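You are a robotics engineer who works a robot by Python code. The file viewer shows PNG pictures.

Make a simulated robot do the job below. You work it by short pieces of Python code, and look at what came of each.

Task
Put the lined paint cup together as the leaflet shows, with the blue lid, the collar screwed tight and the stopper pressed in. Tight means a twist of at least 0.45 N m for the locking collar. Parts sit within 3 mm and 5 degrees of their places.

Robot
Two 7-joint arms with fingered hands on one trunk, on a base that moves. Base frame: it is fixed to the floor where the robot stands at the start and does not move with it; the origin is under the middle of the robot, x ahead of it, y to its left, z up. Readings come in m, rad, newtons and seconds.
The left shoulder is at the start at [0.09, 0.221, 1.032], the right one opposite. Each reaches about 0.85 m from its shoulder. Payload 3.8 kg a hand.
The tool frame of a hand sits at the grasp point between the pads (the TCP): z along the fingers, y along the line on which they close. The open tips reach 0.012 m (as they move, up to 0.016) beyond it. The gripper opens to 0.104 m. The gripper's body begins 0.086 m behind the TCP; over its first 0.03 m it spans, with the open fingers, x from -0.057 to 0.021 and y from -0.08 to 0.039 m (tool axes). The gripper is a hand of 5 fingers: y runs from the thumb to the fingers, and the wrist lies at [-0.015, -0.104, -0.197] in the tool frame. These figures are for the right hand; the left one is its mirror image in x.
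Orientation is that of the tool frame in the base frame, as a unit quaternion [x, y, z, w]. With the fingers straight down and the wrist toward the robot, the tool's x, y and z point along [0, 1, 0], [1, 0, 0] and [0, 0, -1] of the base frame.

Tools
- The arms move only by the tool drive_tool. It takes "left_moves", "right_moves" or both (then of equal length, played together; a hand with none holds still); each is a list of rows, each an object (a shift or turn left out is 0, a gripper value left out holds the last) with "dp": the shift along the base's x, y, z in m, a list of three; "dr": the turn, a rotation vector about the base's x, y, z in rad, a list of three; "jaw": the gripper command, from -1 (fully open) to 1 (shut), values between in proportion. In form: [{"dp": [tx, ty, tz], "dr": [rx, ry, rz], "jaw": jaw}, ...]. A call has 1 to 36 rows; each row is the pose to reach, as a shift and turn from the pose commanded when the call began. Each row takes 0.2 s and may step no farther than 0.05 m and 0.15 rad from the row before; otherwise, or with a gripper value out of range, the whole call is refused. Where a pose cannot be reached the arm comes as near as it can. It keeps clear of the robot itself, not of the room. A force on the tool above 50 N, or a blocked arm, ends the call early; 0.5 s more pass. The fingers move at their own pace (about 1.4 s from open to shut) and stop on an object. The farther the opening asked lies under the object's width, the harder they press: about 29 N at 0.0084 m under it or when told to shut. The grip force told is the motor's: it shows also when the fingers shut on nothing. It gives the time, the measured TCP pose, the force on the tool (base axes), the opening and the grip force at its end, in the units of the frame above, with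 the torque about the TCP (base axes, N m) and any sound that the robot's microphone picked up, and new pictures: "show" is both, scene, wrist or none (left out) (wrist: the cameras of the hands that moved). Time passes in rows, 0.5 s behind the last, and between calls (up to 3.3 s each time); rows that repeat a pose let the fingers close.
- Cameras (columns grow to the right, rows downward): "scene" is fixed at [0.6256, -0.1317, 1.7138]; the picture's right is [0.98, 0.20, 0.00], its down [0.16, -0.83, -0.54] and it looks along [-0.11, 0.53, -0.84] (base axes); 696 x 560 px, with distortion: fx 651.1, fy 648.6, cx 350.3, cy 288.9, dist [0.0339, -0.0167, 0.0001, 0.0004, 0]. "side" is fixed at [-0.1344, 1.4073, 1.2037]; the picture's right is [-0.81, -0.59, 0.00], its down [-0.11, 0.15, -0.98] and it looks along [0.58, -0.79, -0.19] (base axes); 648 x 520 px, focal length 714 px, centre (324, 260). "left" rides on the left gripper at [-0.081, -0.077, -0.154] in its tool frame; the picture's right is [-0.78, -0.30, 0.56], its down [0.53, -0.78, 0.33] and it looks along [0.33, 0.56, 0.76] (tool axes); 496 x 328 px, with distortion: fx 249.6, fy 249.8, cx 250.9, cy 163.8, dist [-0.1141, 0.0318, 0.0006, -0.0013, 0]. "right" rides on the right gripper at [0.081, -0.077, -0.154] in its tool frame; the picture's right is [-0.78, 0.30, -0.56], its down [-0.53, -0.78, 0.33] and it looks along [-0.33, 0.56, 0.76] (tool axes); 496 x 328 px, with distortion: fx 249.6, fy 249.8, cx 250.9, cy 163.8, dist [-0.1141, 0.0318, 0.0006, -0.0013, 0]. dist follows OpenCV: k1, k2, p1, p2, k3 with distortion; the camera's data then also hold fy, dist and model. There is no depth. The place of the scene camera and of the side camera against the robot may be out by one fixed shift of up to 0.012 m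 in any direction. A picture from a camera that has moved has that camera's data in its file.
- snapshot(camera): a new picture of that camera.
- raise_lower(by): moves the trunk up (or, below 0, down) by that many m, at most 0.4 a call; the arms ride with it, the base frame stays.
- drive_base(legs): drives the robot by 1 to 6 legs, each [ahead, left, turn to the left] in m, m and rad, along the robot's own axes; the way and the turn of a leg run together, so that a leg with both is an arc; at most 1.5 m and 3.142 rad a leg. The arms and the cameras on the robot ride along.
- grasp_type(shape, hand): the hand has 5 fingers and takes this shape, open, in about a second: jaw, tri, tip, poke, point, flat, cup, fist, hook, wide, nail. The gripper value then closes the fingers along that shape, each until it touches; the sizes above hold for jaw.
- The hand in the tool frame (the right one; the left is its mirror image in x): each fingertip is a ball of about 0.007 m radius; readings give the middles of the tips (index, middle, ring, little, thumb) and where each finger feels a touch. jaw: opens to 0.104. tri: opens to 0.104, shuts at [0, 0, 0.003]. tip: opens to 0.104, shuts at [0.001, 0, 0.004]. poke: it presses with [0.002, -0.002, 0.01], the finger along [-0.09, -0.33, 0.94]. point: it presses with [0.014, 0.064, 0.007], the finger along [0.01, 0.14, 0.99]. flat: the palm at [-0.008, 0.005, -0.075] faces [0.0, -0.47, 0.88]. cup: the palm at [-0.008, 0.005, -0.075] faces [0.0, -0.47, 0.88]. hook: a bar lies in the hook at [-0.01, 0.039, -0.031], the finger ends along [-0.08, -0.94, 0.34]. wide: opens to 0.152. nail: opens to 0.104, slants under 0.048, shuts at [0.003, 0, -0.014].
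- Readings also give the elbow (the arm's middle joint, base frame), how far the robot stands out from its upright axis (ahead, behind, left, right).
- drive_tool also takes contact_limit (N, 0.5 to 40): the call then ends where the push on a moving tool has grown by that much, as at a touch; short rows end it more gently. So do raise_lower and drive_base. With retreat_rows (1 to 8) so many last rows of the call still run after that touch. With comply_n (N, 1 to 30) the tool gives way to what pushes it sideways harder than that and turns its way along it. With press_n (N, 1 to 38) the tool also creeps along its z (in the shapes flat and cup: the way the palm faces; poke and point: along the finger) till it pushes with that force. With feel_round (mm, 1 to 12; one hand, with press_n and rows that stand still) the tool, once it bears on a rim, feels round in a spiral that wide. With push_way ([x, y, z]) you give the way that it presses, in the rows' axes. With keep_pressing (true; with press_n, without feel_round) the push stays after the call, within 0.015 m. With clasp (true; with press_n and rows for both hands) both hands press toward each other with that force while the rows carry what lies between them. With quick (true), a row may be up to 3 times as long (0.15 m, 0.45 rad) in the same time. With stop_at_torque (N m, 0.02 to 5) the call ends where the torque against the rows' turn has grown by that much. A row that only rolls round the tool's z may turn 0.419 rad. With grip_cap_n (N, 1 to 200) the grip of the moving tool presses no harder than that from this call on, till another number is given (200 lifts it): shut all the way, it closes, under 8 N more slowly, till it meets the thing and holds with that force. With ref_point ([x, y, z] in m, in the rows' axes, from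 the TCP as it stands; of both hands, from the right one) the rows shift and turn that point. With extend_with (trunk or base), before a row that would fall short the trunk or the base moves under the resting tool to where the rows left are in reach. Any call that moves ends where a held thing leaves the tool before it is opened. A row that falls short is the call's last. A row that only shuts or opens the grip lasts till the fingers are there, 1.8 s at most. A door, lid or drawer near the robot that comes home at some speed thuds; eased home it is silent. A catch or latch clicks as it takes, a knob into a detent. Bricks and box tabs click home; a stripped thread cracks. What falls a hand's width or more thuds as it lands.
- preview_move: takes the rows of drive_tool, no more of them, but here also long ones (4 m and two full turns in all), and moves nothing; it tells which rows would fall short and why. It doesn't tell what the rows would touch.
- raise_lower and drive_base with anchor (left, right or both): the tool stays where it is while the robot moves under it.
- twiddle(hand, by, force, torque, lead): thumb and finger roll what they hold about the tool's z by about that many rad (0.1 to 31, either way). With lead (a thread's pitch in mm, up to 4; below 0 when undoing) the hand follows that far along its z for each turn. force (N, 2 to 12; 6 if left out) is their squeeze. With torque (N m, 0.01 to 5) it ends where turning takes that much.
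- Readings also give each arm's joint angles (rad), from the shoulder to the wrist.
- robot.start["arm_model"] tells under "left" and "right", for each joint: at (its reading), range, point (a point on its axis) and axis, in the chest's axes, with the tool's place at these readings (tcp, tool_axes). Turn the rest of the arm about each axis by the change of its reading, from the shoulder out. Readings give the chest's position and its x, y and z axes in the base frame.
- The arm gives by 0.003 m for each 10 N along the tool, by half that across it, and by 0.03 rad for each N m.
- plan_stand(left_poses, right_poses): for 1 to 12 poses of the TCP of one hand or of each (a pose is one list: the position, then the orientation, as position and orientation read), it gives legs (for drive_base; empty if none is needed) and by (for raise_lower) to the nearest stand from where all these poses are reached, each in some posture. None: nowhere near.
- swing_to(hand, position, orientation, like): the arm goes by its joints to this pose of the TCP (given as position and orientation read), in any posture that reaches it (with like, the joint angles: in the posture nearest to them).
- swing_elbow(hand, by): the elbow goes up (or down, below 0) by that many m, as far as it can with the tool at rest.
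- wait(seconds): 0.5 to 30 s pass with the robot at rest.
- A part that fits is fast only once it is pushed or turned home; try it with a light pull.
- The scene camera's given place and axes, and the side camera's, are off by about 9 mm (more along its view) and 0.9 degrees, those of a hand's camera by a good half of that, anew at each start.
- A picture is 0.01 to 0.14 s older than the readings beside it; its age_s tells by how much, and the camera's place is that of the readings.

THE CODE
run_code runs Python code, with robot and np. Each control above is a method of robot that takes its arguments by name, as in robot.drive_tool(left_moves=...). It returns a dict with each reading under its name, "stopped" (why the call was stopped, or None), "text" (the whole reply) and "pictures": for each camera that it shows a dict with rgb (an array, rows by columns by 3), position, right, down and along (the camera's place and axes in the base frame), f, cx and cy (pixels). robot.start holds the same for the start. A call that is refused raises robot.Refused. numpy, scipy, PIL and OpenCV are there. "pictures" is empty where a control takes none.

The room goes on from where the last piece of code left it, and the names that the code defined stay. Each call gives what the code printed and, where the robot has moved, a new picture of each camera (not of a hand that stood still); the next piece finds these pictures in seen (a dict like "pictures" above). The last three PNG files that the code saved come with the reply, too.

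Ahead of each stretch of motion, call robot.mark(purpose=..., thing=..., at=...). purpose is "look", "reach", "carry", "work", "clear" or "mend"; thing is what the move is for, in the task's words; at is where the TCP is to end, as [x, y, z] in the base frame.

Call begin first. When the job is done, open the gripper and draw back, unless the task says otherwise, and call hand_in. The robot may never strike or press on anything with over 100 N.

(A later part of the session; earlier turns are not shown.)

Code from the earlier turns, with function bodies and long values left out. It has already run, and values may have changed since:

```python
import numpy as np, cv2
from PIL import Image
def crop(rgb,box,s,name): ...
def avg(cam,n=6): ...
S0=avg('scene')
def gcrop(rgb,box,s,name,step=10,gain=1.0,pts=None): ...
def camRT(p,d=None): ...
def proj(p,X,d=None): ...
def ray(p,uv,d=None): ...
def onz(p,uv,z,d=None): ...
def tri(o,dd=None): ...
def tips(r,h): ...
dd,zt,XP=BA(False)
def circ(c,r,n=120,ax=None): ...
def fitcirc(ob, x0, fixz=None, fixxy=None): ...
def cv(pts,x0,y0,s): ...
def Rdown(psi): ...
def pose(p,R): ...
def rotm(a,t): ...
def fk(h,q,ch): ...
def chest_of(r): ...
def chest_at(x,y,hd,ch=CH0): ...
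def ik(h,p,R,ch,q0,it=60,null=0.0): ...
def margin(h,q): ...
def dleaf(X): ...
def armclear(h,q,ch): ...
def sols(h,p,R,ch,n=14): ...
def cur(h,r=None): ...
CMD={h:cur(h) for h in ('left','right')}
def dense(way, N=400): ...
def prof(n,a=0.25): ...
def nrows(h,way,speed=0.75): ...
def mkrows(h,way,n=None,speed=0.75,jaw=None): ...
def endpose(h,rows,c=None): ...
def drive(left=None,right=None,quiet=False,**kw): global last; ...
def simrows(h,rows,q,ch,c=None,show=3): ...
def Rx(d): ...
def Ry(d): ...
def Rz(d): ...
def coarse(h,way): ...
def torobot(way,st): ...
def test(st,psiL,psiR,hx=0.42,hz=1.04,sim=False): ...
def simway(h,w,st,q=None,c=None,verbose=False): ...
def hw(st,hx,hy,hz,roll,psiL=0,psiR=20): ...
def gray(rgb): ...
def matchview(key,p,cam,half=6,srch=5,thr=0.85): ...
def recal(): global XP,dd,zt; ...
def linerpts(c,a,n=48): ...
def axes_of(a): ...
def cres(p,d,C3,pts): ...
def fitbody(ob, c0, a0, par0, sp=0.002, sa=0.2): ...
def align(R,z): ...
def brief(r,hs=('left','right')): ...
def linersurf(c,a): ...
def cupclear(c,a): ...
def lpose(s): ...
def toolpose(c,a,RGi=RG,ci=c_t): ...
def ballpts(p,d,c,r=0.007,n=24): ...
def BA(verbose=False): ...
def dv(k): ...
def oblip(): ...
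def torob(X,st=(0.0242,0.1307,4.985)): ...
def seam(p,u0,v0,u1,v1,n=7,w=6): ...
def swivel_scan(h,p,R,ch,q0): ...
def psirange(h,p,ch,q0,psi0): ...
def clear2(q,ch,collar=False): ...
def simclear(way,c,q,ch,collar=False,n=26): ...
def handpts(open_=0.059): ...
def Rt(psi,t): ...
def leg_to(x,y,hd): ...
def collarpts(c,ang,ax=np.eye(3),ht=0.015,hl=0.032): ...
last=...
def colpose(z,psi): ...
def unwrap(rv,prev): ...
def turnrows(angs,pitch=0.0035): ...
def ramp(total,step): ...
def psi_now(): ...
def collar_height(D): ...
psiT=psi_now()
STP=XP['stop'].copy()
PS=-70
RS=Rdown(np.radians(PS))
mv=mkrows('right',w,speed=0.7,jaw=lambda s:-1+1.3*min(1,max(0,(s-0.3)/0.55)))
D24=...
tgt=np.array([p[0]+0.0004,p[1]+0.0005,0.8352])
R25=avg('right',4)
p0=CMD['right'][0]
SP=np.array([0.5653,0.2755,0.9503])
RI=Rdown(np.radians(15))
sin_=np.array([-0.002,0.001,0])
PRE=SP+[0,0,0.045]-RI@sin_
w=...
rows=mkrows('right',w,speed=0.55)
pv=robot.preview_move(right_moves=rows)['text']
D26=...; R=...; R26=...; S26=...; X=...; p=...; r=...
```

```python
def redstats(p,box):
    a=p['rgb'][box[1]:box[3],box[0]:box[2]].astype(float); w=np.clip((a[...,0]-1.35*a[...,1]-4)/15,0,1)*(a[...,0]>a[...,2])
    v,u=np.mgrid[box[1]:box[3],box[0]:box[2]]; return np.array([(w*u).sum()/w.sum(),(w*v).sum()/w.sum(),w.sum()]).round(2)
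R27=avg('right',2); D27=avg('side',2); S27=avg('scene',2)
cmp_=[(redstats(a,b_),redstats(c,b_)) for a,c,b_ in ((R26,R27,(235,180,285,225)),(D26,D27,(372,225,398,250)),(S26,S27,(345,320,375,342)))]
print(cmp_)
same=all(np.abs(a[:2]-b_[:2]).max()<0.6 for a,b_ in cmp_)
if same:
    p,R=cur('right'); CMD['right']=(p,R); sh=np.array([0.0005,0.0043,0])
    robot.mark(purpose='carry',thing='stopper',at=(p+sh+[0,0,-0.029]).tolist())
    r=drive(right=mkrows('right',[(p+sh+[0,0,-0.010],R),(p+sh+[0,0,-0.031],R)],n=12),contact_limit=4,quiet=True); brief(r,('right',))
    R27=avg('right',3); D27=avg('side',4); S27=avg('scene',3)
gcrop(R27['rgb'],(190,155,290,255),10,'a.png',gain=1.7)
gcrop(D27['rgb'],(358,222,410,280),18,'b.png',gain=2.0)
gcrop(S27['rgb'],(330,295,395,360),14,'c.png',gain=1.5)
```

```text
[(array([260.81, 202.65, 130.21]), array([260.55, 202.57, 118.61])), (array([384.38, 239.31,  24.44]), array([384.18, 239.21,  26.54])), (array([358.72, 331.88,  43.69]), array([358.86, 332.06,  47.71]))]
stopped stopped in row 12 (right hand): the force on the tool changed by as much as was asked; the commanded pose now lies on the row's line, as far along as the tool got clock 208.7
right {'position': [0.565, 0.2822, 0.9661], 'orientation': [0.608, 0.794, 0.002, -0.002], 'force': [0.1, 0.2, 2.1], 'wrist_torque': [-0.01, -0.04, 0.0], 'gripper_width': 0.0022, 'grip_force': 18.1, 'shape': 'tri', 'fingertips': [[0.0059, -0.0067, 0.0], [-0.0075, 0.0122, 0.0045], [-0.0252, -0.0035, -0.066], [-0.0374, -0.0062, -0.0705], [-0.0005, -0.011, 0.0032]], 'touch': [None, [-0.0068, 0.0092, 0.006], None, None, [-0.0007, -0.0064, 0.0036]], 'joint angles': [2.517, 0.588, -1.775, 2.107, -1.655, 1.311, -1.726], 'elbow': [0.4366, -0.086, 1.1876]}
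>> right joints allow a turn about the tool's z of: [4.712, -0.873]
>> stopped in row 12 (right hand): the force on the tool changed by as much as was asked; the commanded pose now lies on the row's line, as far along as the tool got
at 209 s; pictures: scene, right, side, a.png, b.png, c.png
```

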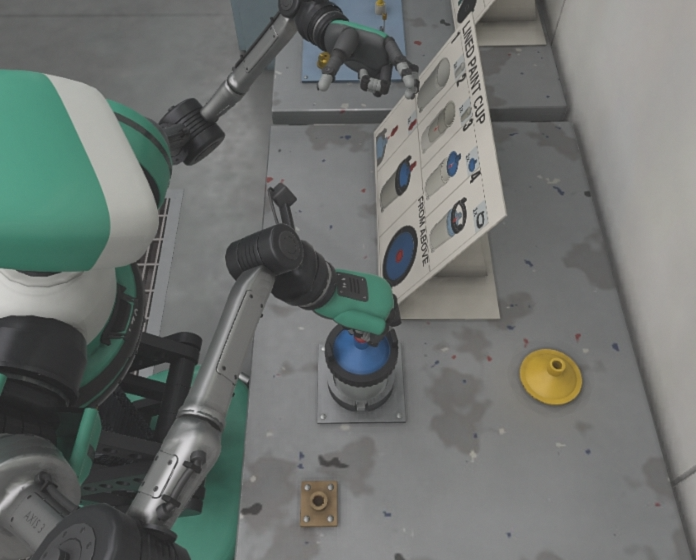

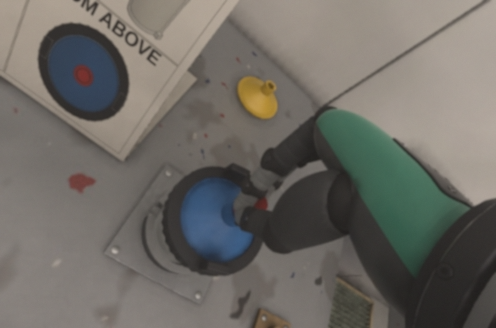

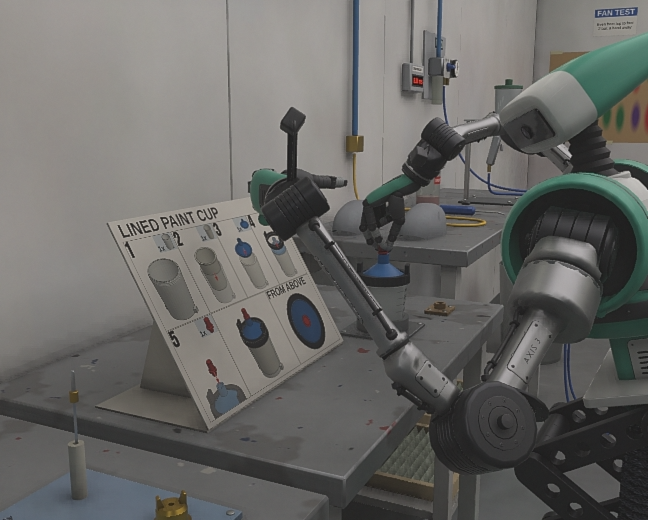

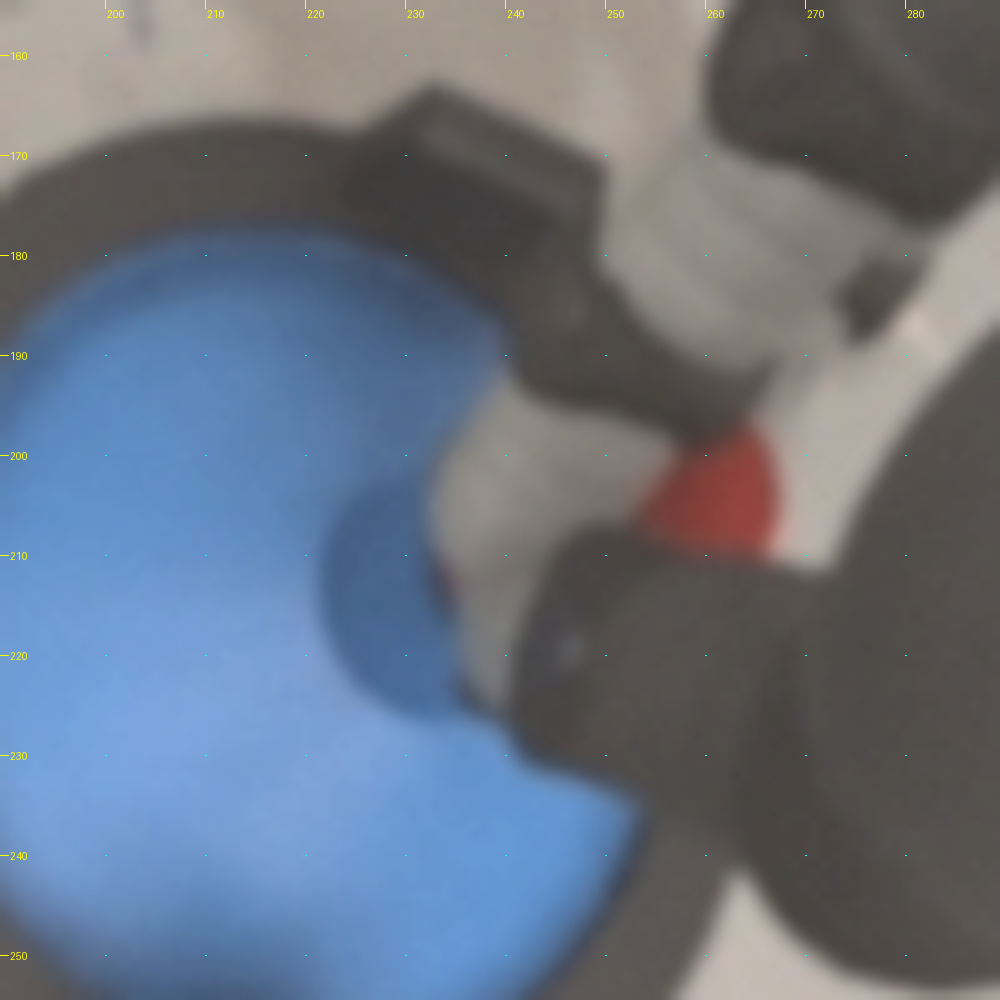

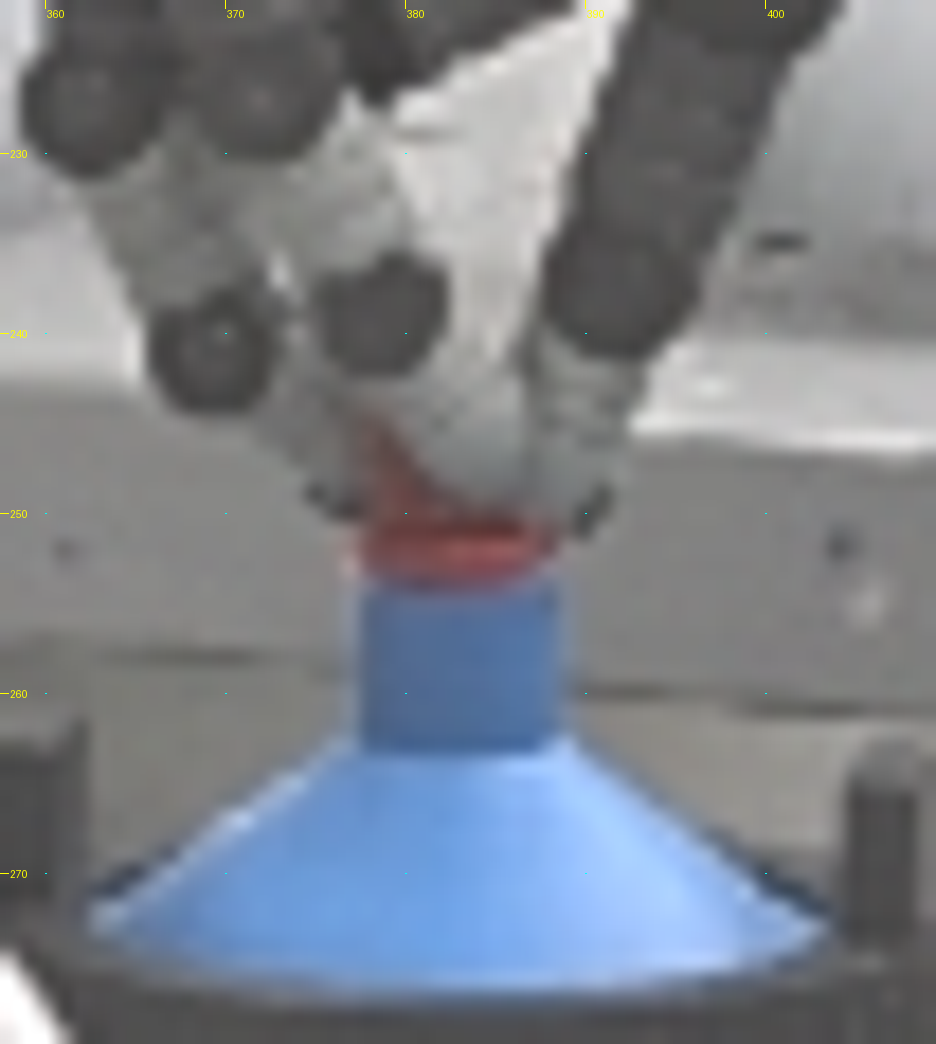

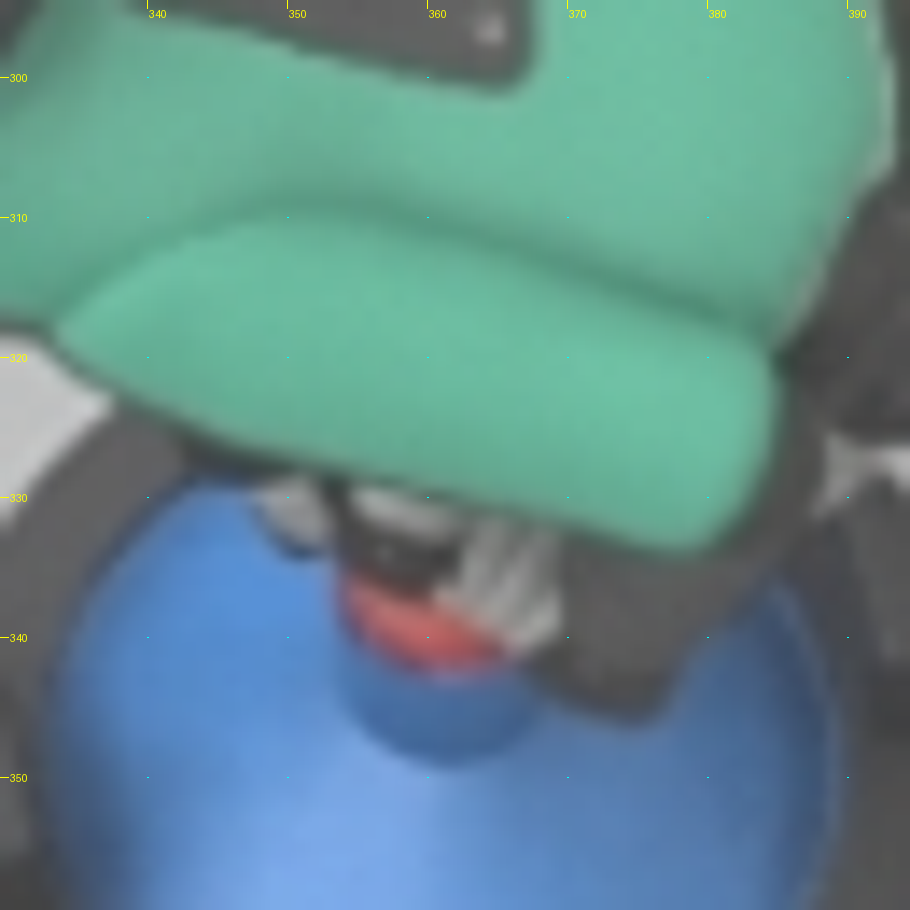

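```python
robot.mark(purpose='work',thing='stopper',at=[0.565,0.282,0.964])
r=drive(right=[{'dp':[0,0,0]}]*8,press_n=25,push_way=[0,0,-1],quiet=True); brief(r,('right',))
D28=avg('side',4); R28=avg('right',2)
gcrop(D28['rgb'],(358,222,410,280),18,'b.png',gain=2.0)
gcrop(R28['rgb'],(190,155,290,255),8,'a.png',gain=1.7)
```

```text
stopped None clock 211.1
right {'position': [0.565, 0.281, 0.9649], 'orientation': [0.608, 0.793, 0.008, 0.006], 'force': [-0.3, -1.9, 25.0], 'mean force': [-0.12, -1.12, 20.09], 'wrist_torque': [-0.12, -0.27, -0.08], 'gripper_width': 0.0033, 'grip_force': 19.6, 'shape': 'tri', 'fingertips': [[0.0062, -0.0058, -0.0006], [-0.0067, 0.0105, 0.0027], [-0.0252, -0.0035, -0.066], [-0.0374, -0.0062, -0.0705], [0.0003, -0.0114, 0.0032]], 'touch': [[0.0027, -0.0037, 0.0003], [-0.0061, 0.0077, 0.0081], None, None, [-0.0005, -0.008, 0.0022]], 'joint angles': [2.512, 0.586, -1.778, 2.117, -1.684, 1.307, -1.709], 'elbow': [0.4401, -0.0848, 1.1831]}
>> right joints allow a turn about the tool's z of: [4.887, -0.873]
>> heard: snap
at 212 s; pictures: scene, side, b.png, a.png
```

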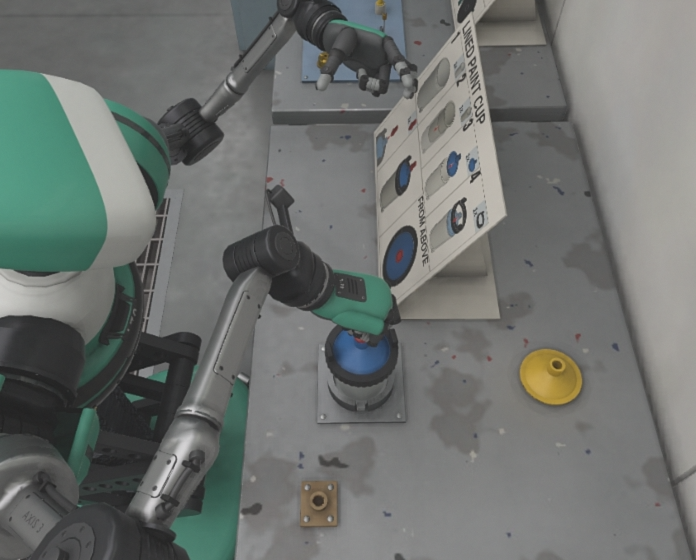

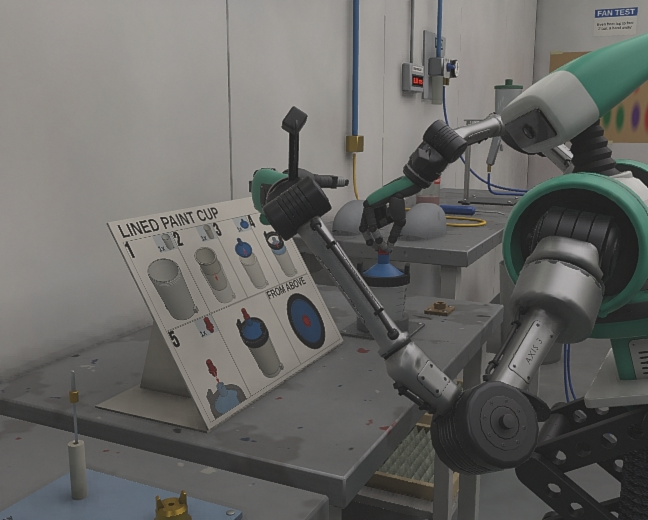

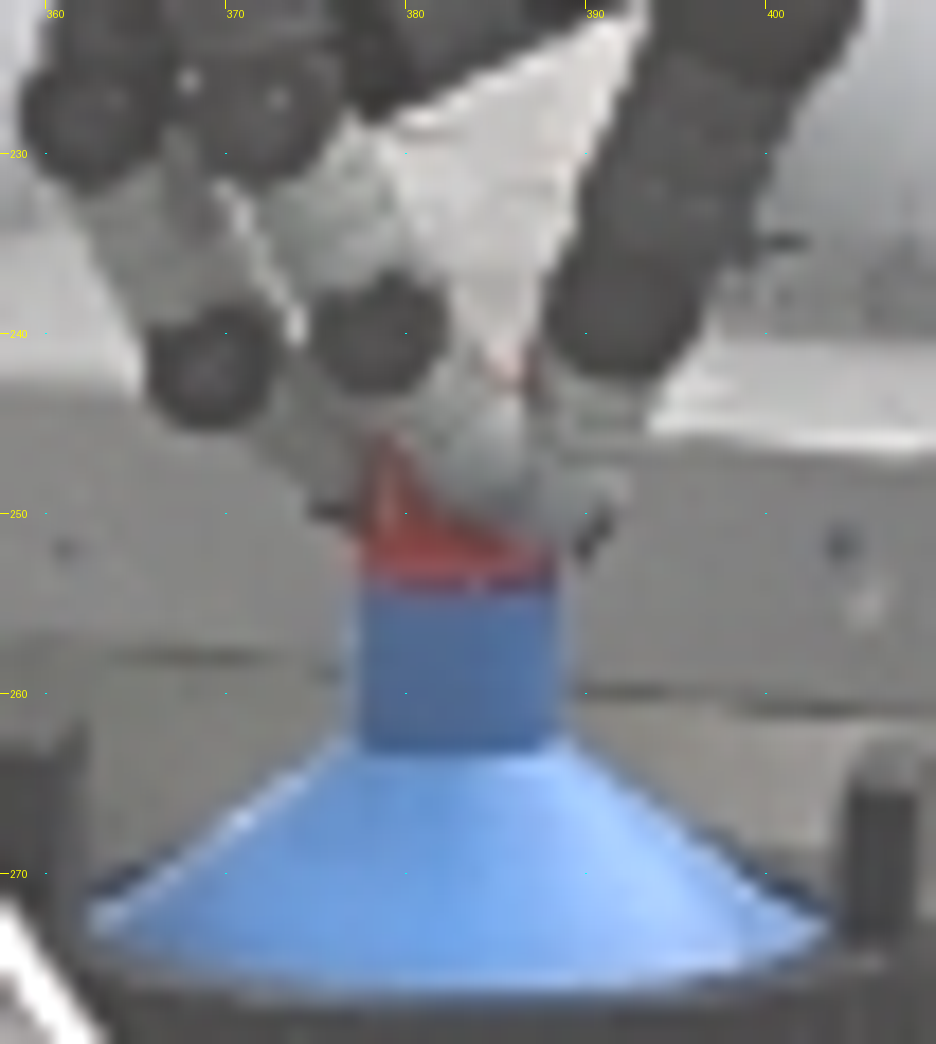

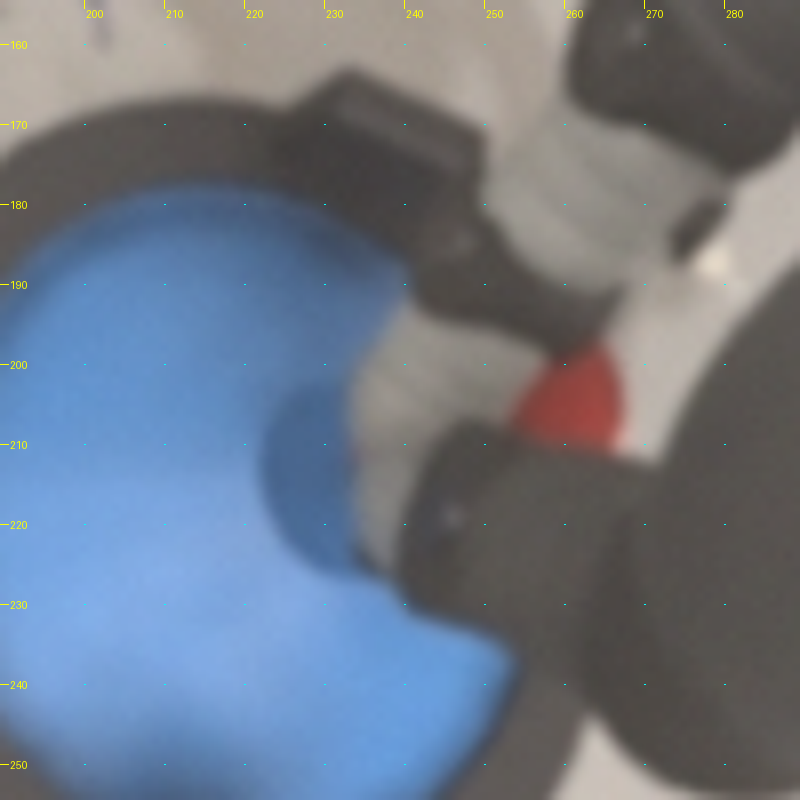

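```python
robot.mark(purpose='work',thing='stopper',at=[0.565,0.281,0.967])
r=drive(right=[{'dp':[0,0,z]} for z in (0.003,0.007,0.010,0.012,0.012)],quiet=True); print(r['stopped'],r['right_position'],r['right_force'],r.get('right_mean force'))
fz=r['right_force'][2]
up=float(np.clip(fz*0.00055,0,0.006))+0.003
if fz>-1.5:
    r=drive(right=[{'dp':[0,0,up*s]} for s in (0.25,0.5,0.75,1,1,1)],contact_limit=float(max(fz,0)+2.5),quiet=True)
brief(r,('right',))
D29=avg('side',4); print(collar_height(D28),collar_height(D29))
gcrop(D29['rgb'],(355,232,412,295),16,'b.png',gain=2.0)
```

```text
None [0.5649, 0.2824, 0.9654] [0.8, -1.3, 2.9] None
stopped None clock 214.4
right {'position': [0.5647, 0.2814, 0.9683], 'orientation': [0.607, 0.795, 0.003, 0.0], 'force': [-0.2, 0.7, -0.7], 'mean force': [0.39, 0.44, -1.12], 'wrist_torque': [0.01, -0.08, 0.12], 'gripper_width': 0.0033, 'grip_force': 20.3, 'shape': 'tri', 'fingertips': [[0.0073, -0.005, -0.0002], [-0.0115, 0.0121, 0.0047], [-0.0252, -0.0035, -0.066], [-0.0374, -0.0062, -0.0705], [-0.0016, -0.0104, 0.0018]], 'touch': [None, [-0.0098, 0.0094, 0.0068], None, None, [-0.0022, -0.0053, 0.0027]], 'joint angles': [2.513, 0.588, -1.766, 2.103, -1.656, 1.316, -1.731], 'elbow': [0.4344, -0.0878, 1.1859]}
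>> right joints allow a turn about the tool's z of: [4.712, -0.873]
[np.float64(286.08), np.float64(286.78), np.float64(285.79)] [np.float64(284.51), np.float64(285.16), np.float64(283.82)]
at 215 s; pictures: scene, right, side, b.png
```

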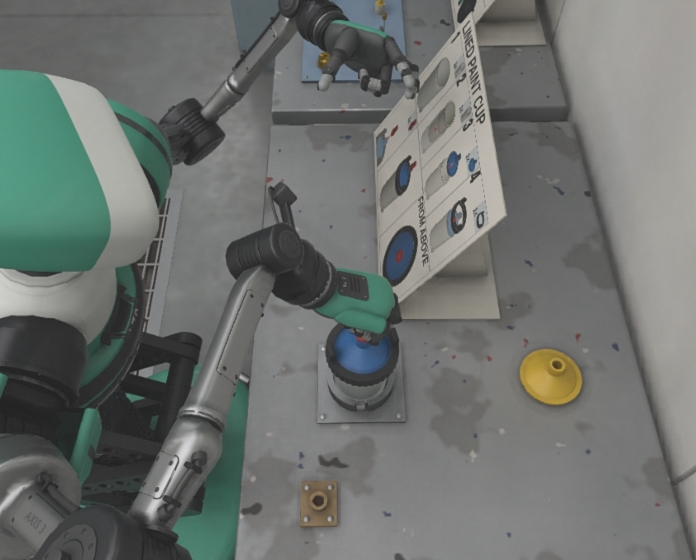

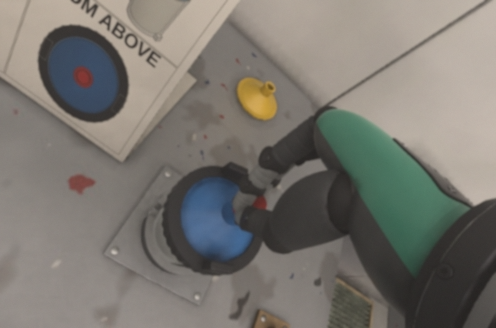

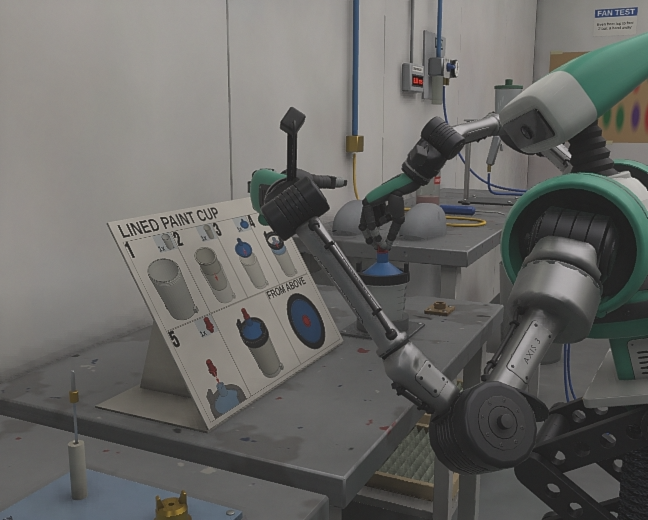

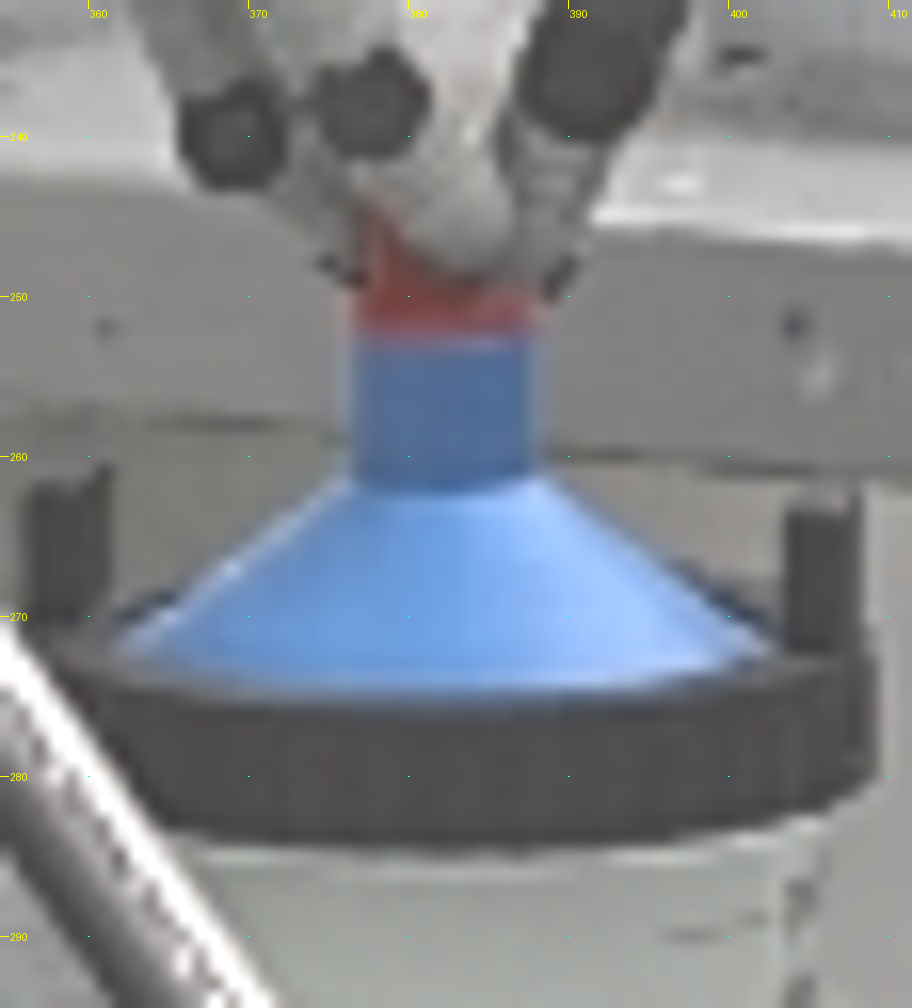

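```python
robot.mark(purpose='work',thing='stopper',at=[0.565,0.2814,0.9645])
r=drive(right=[{'dp':[0,-0.0002*k,z]} for k,z in enumerate((-0.0012,-0.0026,-0.004,-0.0046))],quiet=True); print(r['stopped'],r['right_position'],r['right_force'])
p,R=cur('right'); CMD['right']=(p,R)
END=np.array([0.53,0.12,1.08])
robot.mark(purpose='clear',thing='stopper',at=END.tolist())
mv=mkrows('right',[(p+[0,0,0.045],R),(END,Rdown(np.radians(10)))],speed=0.6,jaw=lambda s:-0.1-0.9*min(1,s*1.6))
rows=[{'dp':[0,0,0],'jaw':0.1},{'dp':[0,0,0.0005],'jaw':0.0}]+mv
pv=robot.preview_move(right_moves=rows)['text'].split('\n')[0]; print(pv)
if pv.startswith('every row'):
    r=drive(right=rows,quiet=True); brief(r)
    D30=avg('side',5); S30=avg('scene',4); R30=avg('right',3); print(collar_height(D24),collar_height(D30))
    gcrop(D30['rgb'],(340,228,430,345),9,'b.png',gain=2.0)
    gcrop(S30['rgb'],(305,295,415,430),8,'c.png',gain=1.5)
    diff=np.abs(S30['rgb'].astype(int)-S0['rgb'].astype(int)).max(2).astype(np.uint8)
    Image.fromarray(np.clip(diff.astype(int)*4,0,255).astype(np.uint8)).resize((1044,840)).save('a.png')
```

```text
None [0.5638, 0.2809, 0.9655] [-0.7, 0.8, 4.5]
every row is in reach
stopped None clock 221.3
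left {'position': [0.5189, 0.576, 1.1098], 'orientation': [0.467, 0.531, -0.467, 0.531], 'force': [0.0, -0.7, 0.2], 'wrist_torque': [-0.04, 0.01, 0.0], 'gripper_width': 0.0971, 'grip_force': 0.0, 'shape': 'tri', 'fingertips': [[-0.0085, 0.0585, 0.003], [0.0087, 0.059, 0.0037], [0.0252, -0.0066, -0.0553], [0.036, -0.0083, -0.0618], [-0.0002, -0.0588, 0.0021]], 'joint angles': [0.412, 0.848, 0.632, 2.014, 2.056, -1.204, 0.969], 'elbow': [0.1745, 0.6985, 0.8571]}
right {'position': [0.531, 0.1201, 1.0789], 'orientation': [0.644, 0.765, 0.0, -0.002], 'force': [-0.6, 0.4, 0.1], 'wrist_torque': [-0.02, 0.03, 0.02], 'gripper_width': 0.1023, 'grip_force': 0.1, 'shape': 'tri', 'fingertips': [[0.0092, 0.059, 0.0031], [-0.0093, 0.0594, 0.004], [-0.0249, -0.0077, -0.0559], [-0.0365, -0.0081, -0.0617], [-0.0002, -0.0595, 0.0003]], 'joint angles': [2.646, 1.089, -1.518, 2.203, -1.396, 1.646, -2.054], 'elbow': [0.3573, -0.207, 1.146]}
>> right joints allow a turn about the tool's z of: [1.222, -0.873]
[np.float64(285.87), np.float64(286.67), np.float64(285.73)] [np.float64(285.74), np.float64(286.6), np.float64(285.75)]
at 222 s; pictures: scene, right, side, b.png, c.png, a.png
```

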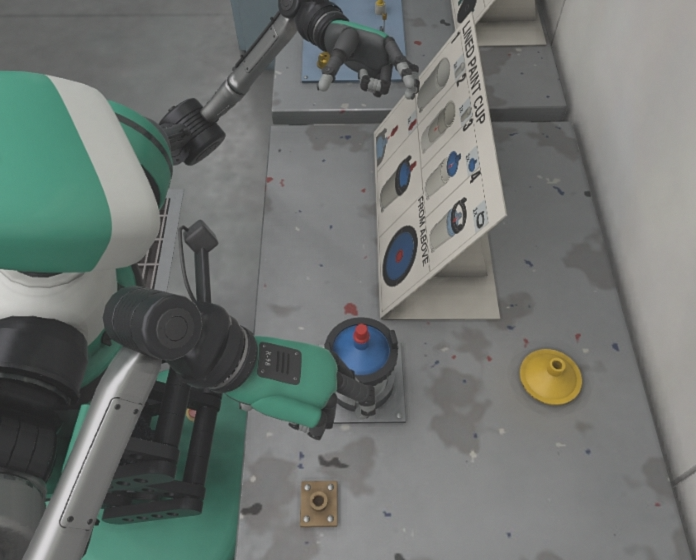

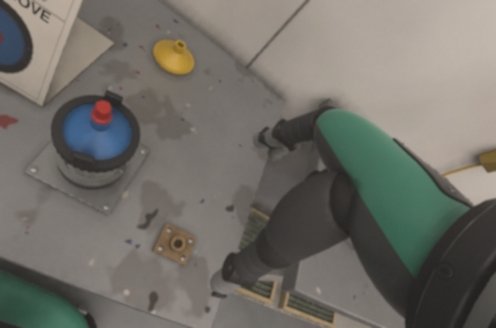

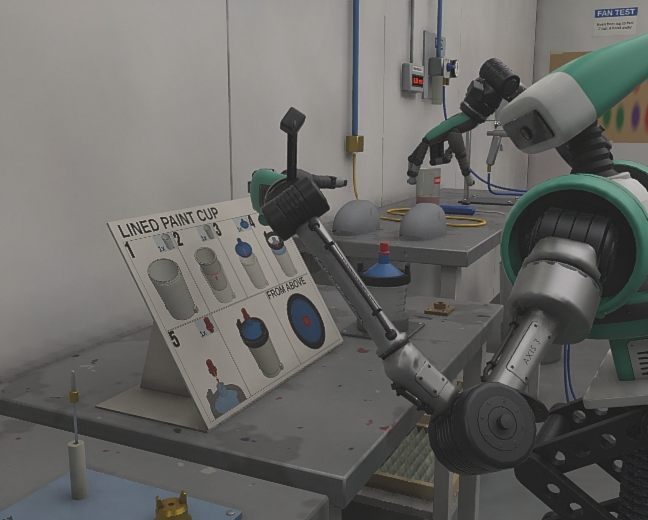

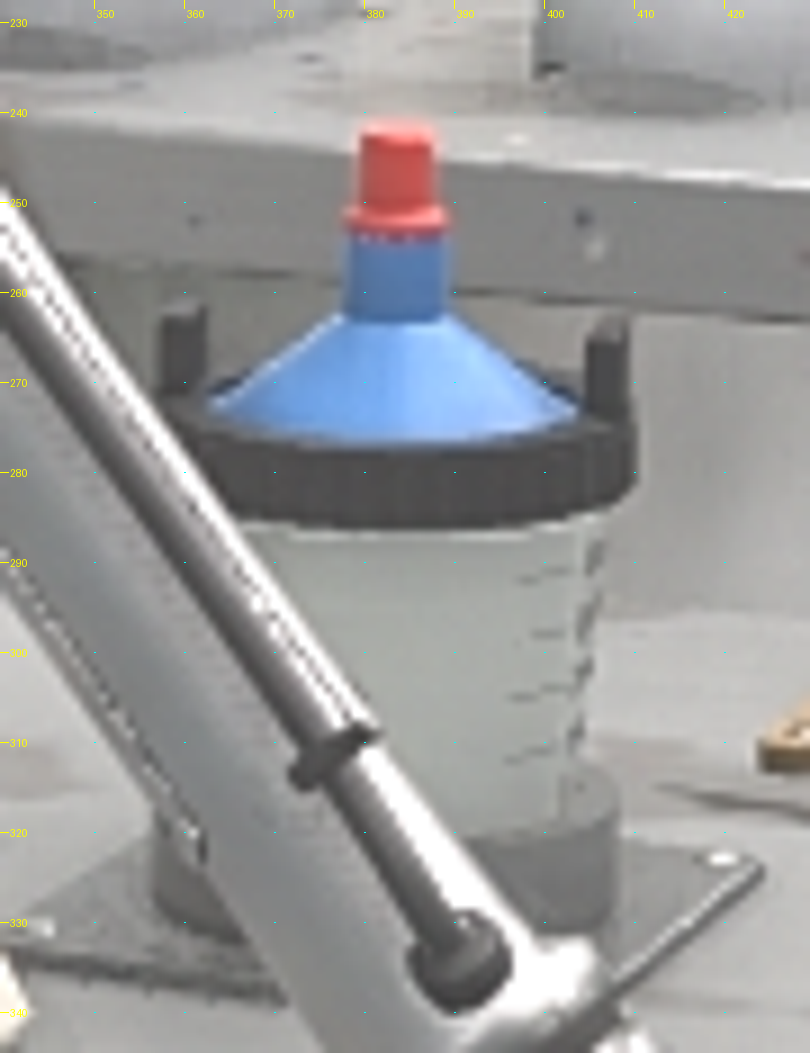

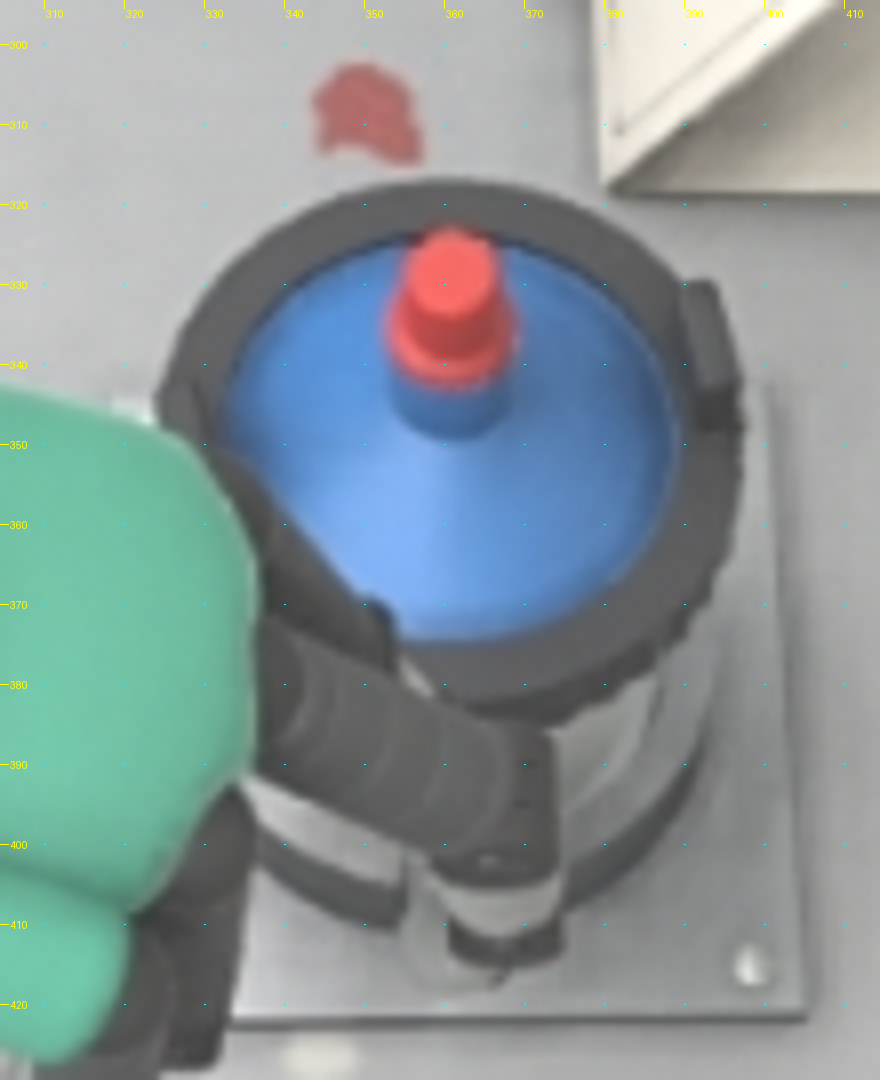

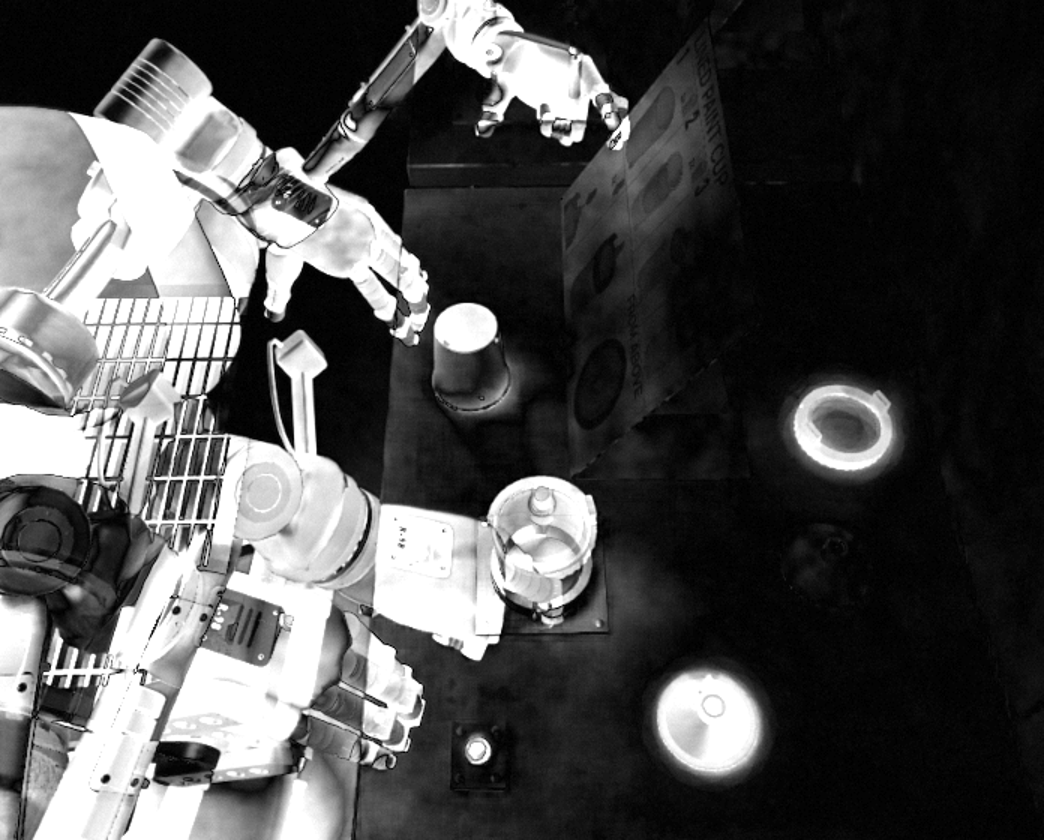

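Request:
hand_in()

```text
Handed in.
```

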